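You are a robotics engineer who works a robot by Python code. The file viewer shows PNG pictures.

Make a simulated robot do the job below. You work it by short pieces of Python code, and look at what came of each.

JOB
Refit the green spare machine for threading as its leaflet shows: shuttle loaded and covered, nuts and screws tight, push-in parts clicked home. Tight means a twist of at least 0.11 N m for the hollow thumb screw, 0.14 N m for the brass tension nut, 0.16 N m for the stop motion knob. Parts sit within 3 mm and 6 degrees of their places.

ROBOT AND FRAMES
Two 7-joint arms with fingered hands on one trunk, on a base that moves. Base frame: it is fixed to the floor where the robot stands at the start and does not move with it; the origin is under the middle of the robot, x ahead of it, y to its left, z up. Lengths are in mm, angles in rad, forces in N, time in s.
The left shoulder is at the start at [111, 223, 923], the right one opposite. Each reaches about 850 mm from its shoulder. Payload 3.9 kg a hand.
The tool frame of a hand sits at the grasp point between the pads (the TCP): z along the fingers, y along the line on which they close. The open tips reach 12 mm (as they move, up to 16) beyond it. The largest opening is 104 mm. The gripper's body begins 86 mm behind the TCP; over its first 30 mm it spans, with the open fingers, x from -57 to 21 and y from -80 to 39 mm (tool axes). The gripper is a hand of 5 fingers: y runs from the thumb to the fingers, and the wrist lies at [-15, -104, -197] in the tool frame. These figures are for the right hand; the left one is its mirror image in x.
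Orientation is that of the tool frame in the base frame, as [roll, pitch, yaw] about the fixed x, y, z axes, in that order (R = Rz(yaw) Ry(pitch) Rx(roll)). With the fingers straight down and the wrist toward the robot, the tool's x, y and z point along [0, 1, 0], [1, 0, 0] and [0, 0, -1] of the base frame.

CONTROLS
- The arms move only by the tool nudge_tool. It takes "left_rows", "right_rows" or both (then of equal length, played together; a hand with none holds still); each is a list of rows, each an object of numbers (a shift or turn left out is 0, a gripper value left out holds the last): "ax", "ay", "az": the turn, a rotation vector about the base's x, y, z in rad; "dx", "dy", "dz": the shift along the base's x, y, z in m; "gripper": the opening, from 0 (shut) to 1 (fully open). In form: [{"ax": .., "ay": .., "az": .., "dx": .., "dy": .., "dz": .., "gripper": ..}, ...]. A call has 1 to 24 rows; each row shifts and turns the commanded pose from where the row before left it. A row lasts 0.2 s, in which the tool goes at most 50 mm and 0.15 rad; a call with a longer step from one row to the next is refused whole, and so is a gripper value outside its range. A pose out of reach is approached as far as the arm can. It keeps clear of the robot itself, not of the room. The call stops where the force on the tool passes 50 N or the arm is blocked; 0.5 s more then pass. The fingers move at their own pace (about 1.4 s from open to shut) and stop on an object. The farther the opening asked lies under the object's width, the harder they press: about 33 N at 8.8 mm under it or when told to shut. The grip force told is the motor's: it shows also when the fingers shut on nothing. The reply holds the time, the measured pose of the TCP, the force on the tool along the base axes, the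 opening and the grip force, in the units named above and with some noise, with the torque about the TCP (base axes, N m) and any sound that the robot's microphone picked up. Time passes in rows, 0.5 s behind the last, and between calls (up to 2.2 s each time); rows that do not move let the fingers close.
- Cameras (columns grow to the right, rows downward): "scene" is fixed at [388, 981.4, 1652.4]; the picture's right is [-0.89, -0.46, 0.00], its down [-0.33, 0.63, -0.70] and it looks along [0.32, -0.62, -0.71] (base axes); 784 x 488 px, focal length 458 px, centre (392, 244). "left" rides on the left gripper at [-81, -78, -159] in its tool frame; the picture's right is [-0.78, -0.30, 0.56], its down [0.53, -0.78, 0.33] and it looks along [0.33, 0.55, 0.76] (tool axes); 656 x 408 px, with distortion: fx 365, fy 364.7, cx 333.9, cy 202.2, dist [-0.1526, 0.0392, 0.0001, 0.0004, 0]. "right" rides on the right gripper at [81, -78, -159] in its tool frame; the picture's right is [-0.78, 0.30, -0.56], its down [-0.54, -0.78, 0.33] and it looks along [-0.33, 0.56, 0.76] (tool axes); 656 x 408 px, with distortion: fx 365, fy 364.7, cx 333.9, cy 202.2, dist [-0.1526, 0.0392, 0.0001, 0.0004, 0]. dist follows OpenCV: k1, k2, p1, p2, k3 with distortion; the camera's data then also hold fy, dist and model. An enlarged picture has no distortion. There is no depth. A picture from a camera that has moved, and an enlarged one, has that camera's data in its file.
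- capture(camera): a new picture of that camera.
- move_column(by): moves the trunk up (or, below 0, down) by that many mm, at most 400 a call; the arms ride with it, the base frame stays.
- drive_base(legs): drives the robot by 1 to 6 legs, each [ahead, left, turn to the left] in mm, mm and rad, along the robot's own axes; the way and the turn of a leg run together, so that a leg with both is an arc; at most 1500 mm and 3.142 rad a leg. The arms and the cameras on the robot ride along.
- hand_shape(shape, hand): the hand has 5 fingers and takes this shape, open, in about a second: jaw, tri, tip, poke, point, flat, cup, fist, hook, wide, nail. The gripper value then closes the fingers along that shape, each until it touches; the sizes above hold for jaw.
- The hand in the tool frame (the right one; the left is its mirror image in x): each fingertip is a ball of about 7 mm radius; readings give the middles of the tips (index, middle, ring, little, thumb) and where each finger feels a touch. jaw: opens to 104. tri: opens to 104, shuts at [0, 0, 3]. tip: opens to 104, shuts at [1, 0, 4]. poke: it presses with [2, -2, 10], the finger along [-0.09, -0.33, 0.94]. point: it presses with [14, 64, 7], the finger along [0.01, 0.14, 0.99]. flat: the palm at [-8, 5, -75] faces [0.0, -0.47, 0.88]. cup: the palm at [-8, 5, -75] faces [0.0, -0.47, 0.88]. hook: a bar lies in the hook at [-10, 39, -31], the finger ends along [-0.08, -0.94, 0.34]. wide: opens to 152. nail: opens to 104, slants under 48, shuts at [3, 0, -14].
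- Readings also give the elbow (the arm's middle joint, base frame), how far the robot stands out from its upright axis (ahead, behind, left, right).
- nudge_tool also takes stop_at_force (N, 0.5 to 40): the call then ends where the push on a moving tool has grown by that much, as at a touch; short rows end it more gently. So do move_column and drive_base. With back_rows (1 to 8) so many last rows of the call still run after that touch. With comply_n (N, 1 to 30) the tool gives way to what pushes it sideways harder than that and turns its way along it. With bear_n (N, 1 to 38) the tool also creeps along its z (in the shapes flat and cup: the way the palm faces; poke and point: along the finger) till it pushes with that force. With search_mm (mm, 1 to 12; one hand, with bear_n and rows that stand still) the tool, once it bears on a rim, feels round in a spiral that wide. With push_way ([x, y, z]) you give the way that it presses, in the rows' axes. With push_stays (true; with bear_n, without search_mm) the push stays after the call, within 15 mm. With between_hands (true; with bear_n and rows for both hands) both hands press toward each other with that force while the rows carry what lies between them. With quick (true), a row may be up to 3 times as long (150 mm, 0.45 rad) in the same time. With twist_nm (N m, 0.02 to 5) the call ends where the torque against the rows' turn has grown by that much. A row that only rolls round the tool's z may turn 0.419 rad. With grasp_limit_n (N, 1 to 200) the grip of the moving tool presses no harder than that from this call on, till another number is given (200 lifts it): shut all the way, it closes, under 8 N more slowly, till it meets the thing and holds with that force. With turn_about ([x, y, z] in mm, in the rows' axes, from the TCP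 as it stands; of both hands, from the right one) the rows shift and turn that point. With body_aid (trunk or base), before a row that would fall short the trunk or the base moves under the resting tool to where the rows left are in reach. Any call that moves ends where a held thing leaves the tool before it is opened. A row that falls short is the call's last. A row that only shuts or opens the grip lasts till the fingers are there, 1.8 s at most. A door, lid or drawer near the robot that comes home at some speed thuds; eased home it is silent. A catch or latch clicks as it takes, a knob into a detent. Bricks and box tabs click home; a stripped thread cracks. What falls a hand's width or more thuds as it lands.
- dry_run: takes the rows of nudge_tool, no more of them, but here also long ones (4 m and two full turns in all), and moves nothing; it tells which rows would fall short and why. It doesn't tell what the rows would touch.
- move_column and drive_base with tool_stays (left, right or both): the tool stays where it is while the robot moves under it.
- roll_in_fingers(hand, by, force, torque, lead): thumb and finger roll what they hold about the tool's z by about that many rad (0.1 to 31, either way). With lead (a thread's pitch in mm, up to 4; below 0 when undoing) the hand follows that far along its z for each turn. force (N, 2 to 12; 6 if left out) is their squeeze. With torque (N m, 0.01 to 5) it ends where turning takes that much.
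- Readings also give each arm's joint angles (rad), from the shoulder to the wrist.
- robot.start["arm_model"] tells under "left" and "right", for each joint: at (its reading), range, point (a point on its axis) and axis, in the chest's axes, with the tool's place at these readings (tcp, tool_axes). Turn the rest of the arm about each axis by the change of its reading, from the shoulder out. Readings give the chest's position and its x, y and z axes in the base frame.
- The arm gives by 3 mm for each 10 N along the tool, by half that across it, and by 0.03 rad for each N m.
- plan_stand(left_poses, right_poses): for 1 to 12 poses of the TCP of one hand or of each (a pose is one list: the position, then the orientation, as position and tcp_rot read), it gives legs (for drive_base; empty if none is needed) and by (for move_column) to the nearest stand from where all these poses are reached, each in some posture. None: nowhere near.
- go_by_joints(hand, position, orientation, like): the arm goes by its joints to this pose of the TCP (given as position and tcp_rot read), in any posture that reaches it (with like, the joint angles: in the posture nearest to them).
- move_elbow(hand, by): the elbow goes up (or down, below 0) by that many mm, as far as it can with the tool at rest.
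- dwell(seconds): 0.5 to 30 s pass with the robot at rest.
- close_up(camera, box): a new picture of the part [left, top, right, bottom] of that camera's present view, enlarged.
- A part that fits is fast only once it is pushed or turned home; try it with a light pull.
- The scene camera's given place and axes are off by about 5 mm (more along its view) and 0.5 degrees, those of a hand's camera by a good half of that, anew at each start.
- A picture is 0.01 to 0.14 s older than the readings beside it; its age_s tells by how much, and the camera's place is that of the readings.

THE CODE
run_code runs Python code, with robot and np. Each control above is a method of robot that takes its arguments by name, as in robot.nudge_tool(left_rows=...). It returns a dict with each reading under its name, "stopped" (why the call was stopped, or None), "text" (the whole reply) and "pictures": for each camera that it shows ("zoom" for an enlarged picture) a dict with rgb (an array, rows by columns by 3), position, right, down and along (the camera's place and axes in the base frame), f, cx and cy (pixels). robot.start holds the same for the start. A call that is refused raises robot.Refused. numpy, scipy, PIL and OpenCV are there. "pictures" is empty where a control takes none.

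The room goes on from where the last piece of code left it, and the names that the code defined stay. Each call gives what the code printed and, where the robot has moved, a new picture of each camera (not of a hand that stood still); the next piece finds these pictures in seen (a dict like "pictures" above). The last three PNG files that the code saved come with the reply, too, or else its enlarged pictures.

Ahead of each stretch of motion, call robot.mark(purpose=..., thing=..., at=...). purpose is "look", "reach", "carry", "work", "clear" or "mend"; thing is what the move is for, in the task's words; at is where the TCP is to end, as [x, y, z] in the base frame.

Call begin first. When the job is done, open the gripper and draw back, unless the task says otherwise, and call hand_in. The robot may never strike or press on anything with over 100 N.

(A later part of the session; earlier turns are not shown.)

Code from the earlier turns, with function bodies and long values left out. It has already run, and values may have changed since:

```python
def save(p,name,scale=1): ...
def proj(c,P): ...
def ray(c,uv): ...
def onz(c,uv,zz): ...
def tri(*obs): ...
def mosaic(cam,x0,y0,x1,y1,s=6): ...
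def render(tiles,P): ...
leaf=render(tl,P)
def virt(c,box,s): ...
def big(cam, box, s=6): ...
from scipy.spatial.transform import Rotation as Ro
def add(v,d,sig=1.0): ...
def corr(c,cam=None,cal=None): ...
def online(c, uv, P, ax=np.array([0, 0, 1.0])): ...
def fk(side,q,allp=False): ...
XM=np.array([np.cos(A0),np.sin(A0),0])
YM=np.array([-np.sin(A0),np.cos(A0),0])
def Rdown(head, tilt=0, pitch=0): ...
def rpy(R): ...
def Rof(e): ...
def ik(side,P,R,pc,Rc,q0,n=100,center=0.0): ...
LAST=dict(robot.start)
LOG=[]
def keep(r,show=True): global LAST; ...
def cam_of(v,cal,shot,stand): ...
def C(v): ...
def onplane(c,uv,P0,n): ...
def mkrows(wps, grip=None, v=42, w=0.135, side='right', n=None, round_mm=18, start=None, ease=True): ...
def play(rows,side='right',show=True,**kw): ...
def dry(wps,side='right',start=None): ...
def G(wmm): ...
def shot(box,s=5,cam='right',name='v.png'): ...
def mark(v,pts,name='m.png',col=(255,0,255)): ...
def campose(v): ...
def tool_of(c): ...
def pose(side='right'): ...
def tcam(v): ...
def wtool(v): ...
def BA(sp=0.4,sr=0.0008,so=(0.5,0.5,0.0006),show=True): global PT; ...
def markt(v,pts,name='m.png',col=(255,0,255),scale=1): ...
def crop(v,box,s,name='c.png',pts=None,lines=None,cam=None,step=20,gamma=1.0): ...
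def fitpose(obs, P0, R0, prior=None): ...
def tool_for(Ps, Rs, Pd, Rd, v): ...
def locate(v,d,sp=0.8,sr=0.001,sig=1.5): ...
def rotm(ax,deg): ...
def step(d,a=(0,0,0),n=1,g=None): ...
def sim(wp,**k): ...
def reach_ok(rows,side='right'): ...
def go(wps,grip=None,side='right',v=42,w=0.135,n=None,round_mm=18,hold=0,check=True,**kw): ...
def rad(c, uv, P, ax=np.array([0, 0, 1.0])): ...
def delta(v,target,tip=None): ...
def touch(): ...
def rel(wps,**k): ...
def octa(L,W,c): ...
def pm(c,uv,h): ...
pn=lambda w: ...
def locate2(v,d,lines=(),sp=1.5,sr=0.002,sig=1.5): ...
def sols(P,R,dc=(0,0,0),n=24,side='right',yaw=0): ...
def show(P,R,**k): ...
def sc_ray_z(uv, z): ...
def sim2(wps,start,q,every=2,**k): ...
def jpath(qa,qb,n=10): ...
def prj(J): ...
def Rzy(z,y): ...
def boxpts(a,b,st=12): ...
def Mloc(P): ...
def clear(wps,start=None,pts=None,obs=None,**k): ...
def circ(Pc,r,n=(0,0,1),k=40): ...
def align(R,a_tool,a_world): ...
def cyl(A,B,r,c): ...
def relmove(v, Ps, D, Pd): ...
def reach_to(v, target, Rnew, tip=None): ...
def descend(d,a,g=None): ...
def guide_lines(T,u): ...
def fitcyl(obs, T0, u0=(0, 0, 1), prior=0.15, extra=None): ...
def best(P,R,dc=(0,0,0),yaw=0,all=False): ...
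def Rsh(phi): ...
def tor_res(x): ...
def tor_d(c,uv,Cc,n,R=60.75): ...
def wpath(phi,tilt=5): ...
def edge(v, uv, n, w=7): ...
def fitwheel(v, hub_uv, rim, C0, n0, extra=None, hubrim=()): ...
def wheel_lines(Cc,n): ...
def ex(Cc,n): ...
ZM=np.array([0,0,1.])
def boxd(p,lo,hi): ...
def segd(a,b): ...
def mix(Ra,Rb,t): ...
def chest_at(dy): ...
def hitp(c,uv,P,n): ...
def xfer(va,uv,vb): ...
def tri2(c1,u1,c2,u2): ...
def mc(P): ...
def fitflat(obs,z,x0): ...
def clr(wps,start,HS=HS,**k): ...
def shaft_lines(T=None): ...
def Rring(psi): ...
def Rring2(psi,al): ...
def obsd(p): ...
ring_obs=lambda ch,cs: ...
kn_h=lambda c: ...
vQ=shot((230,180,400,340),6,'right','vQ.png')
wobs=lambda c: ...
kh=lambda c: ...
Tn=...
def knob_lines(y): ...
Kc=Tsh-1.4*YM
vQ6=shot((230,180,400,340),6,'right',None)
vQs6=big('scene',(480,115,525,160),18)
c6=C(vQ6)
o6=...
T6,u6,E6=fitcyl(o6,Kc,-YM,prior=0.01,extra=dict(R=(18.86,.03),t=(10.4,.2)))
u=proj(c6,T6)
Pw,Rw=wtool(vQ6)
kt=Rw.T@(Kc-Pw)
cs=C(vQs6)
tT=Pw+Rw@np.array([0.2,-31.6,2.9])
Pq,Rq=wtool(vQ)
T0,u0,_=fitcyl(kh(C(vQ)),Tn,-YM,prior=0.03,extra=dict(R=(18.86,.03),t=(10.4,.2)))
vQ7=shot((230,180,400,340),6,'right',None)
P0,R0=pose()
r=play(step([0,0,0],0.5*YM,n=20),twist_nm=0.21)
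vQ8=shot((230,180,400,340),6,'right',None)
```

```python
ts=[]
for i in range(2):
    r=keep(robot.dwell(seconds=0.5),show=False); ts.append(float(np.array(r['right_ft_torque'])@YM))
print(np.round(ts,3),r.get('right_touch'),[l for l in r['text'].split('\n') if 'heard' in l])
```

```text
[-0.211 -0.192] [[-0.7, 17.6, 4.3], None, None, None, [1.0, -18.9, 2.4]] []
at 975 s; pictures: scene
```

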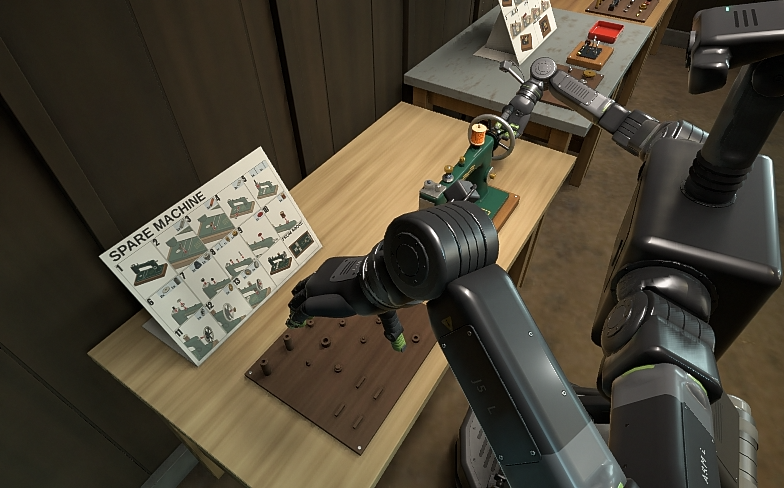

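```python
P0,R0=pose()
Pend=P0-130*YM-45*XM+45*ZM
robot.mark(purpose='clear',thing='stop motion knob',at=[float(x) for x in Pend])
r=play([{'gripper':G(56)}]); touch()
Rend=Rsh(62)
wZ=[(P0-45*YM,R0),(Pend,Rend)]
dry(wZ)
go(wZ,grip=[(0.4,1.0)]); touch()
vZ=shot((60,100,420,408),3,'right','vZ.png')
vZs=big('scene',(470,105,530,200),10); save(vZs,'vZs.png')
```

```text
t 977.0 P [642.4, -98.3, 960.1] rot [-1.573, -0.263, -0.095] F [0.6, 0.5, -0.1] T [-0.01, 0.04, -0.02] w 55.9 g 0.1 | stop: None | ["right joints allow a turn about the tool's z of: [0.524, -2.443]"]
   tips [[0.0, 35.8, 4.5], [-0.7, -35.3, 2.5]] touch None
every row is in reach
right fingertips at the last pose, as now bent (base frame): [[601.0, -221.0, 974.0], [571.0, -270.0, 1004.0], [553.0, -277.0, 1000.0], [543.0, -282.0, 995.0], [568.0, -219.0, 1036.0]]
t 978.8 P [584.4, -224.3, 1005.2] rot [-1.568, -0.487, -0.097] F [0.5, -0.4, 0.5] T [0.03, -0.01, 0.01] w 93.3 g 0.1 | stop: None | ["right joints allow a turn about the tool's z of: [0.349, -1.745]"]
  err [-0.2 -0.8 -0.9] [ 0.006  0.002 -0.001] q [0.312, 1.26, 0.173, 0.897, 2.086, -1.862, 0.962] elb [284.7, -206.4, 1061.8]
   tips [[-0.6, 59.2, 1.7], [-1.0, -58.6, 1.9]] touch None
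at 987 s; pictures: scene, right, vZ.png, vZs.png
```

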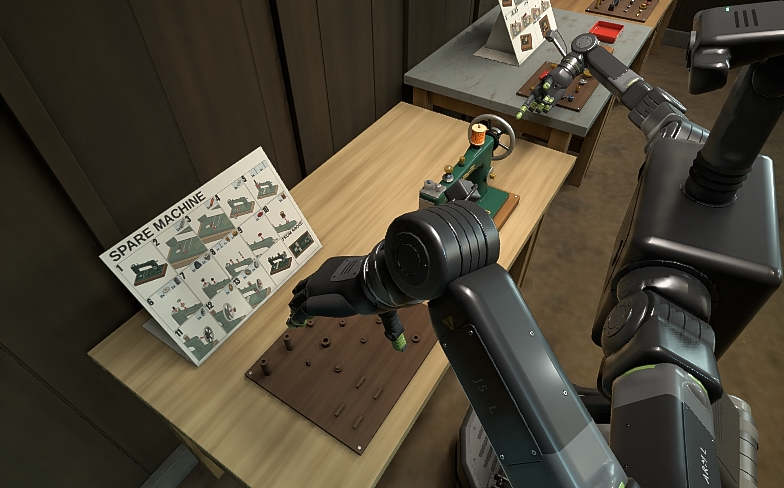

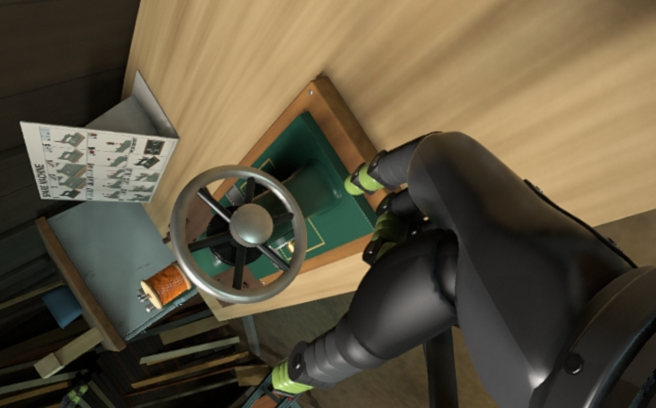

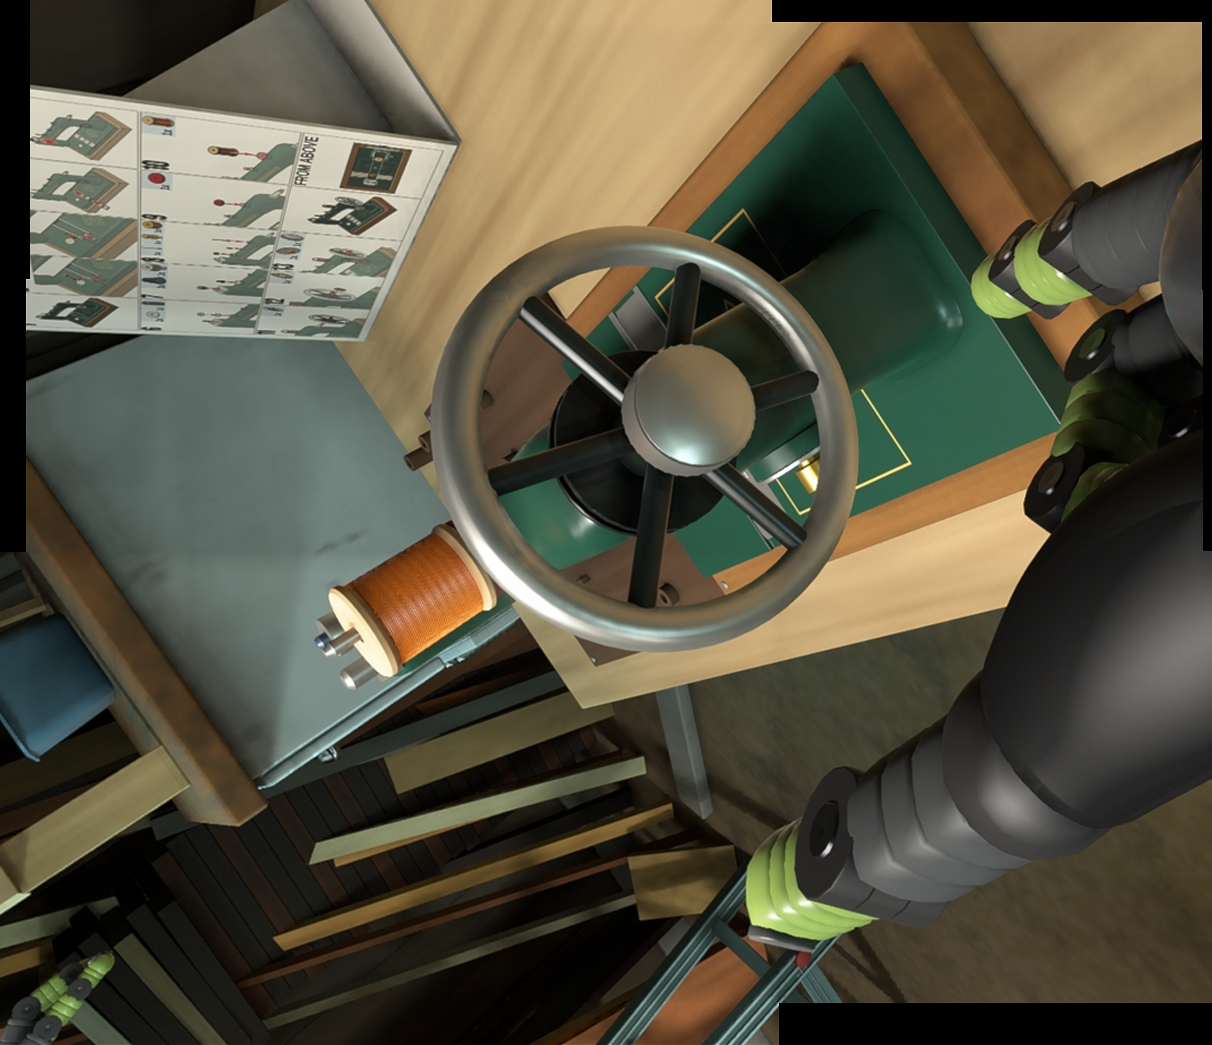

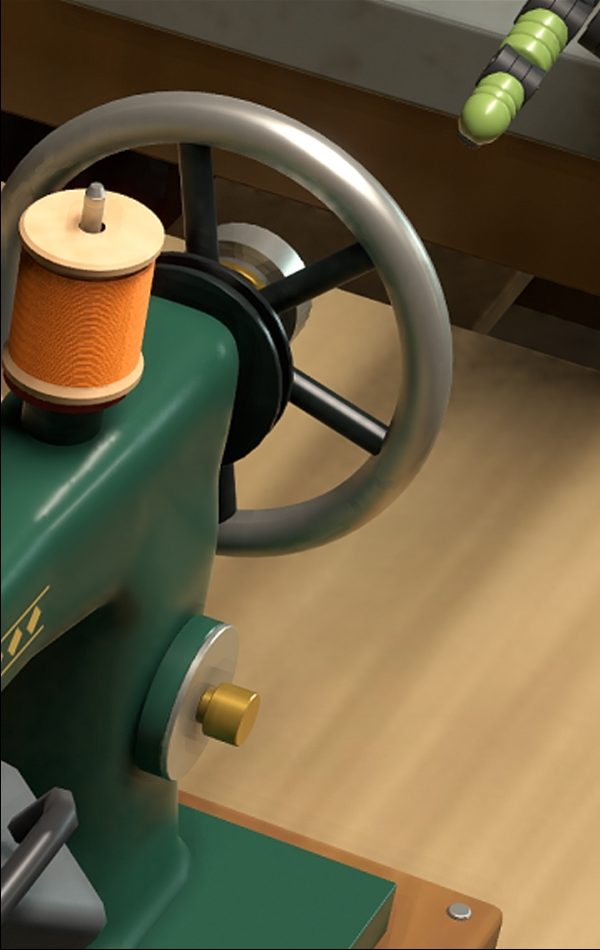

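```python
v1=big('scene',(412,115,500,205),10); save(v1,'f1.png')
v2=big('left',(400,40,656,330),3); save(v2,'f2.png')
save(leaf if isinstance(leaf,(dict,np.ndarray)) else v2,'f3.png') if False else None
print(LAST['right_grip_width'],LAST['left_grip_width'],pose()[0].round(),LAST['left_position'])
print([(l['clock'],x) for l in LOG for x in l.get('text','').split('\n') if x.startswith('heard')])
print(max(float(np.linalg.norm(l['right_wrist_force'])) for l in LOG if l.get('right_wrist_force')))
```

```text
93.3 103.8 [ 585. -224. 1006.] [573.3, 721.0, 1183.4]
[(504.3, 'heard: snap'), (536.1, 'heard: snap'), (771.7, 'heard: thud'), (845.5, 'heard: snap')]
10.848963084092416
at 997 s; pictures: f1.png, f2.png
```

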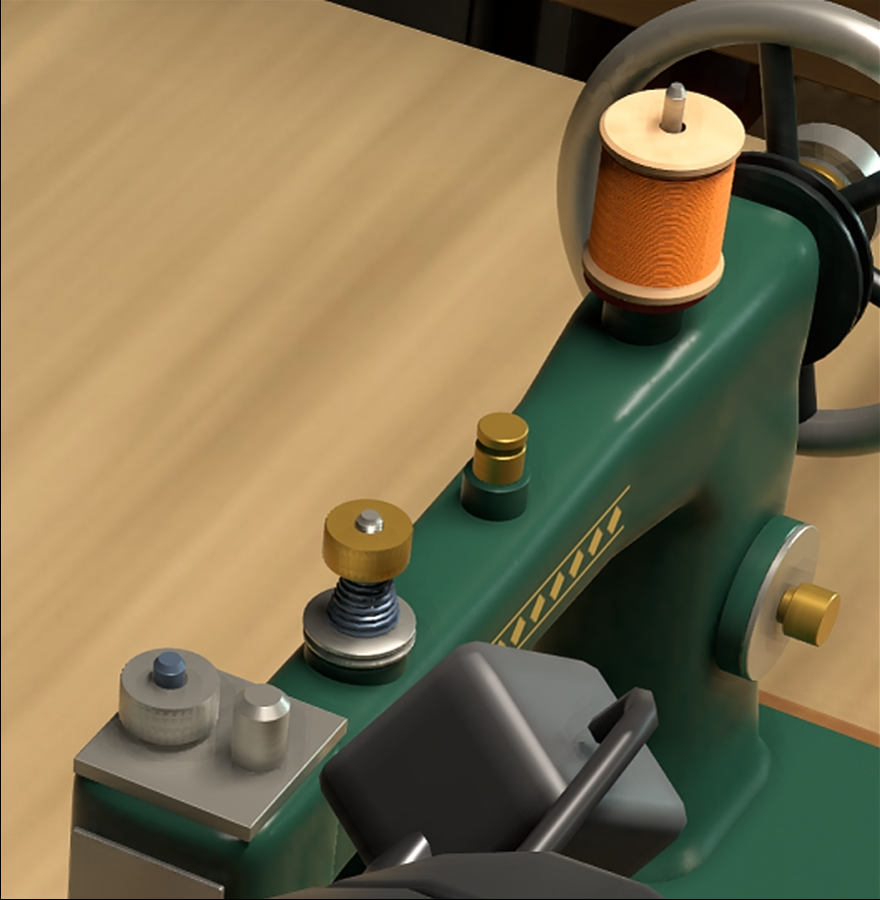

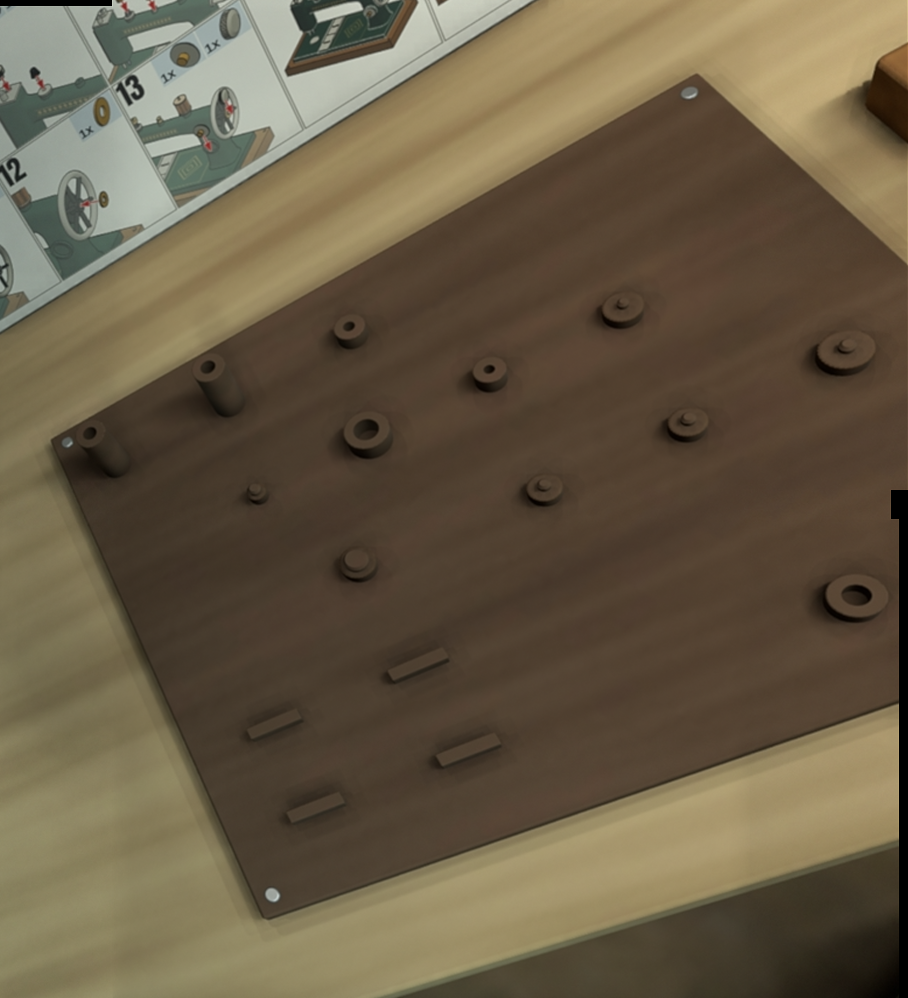

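Request:
hand_in()

```text
Handed in.
```

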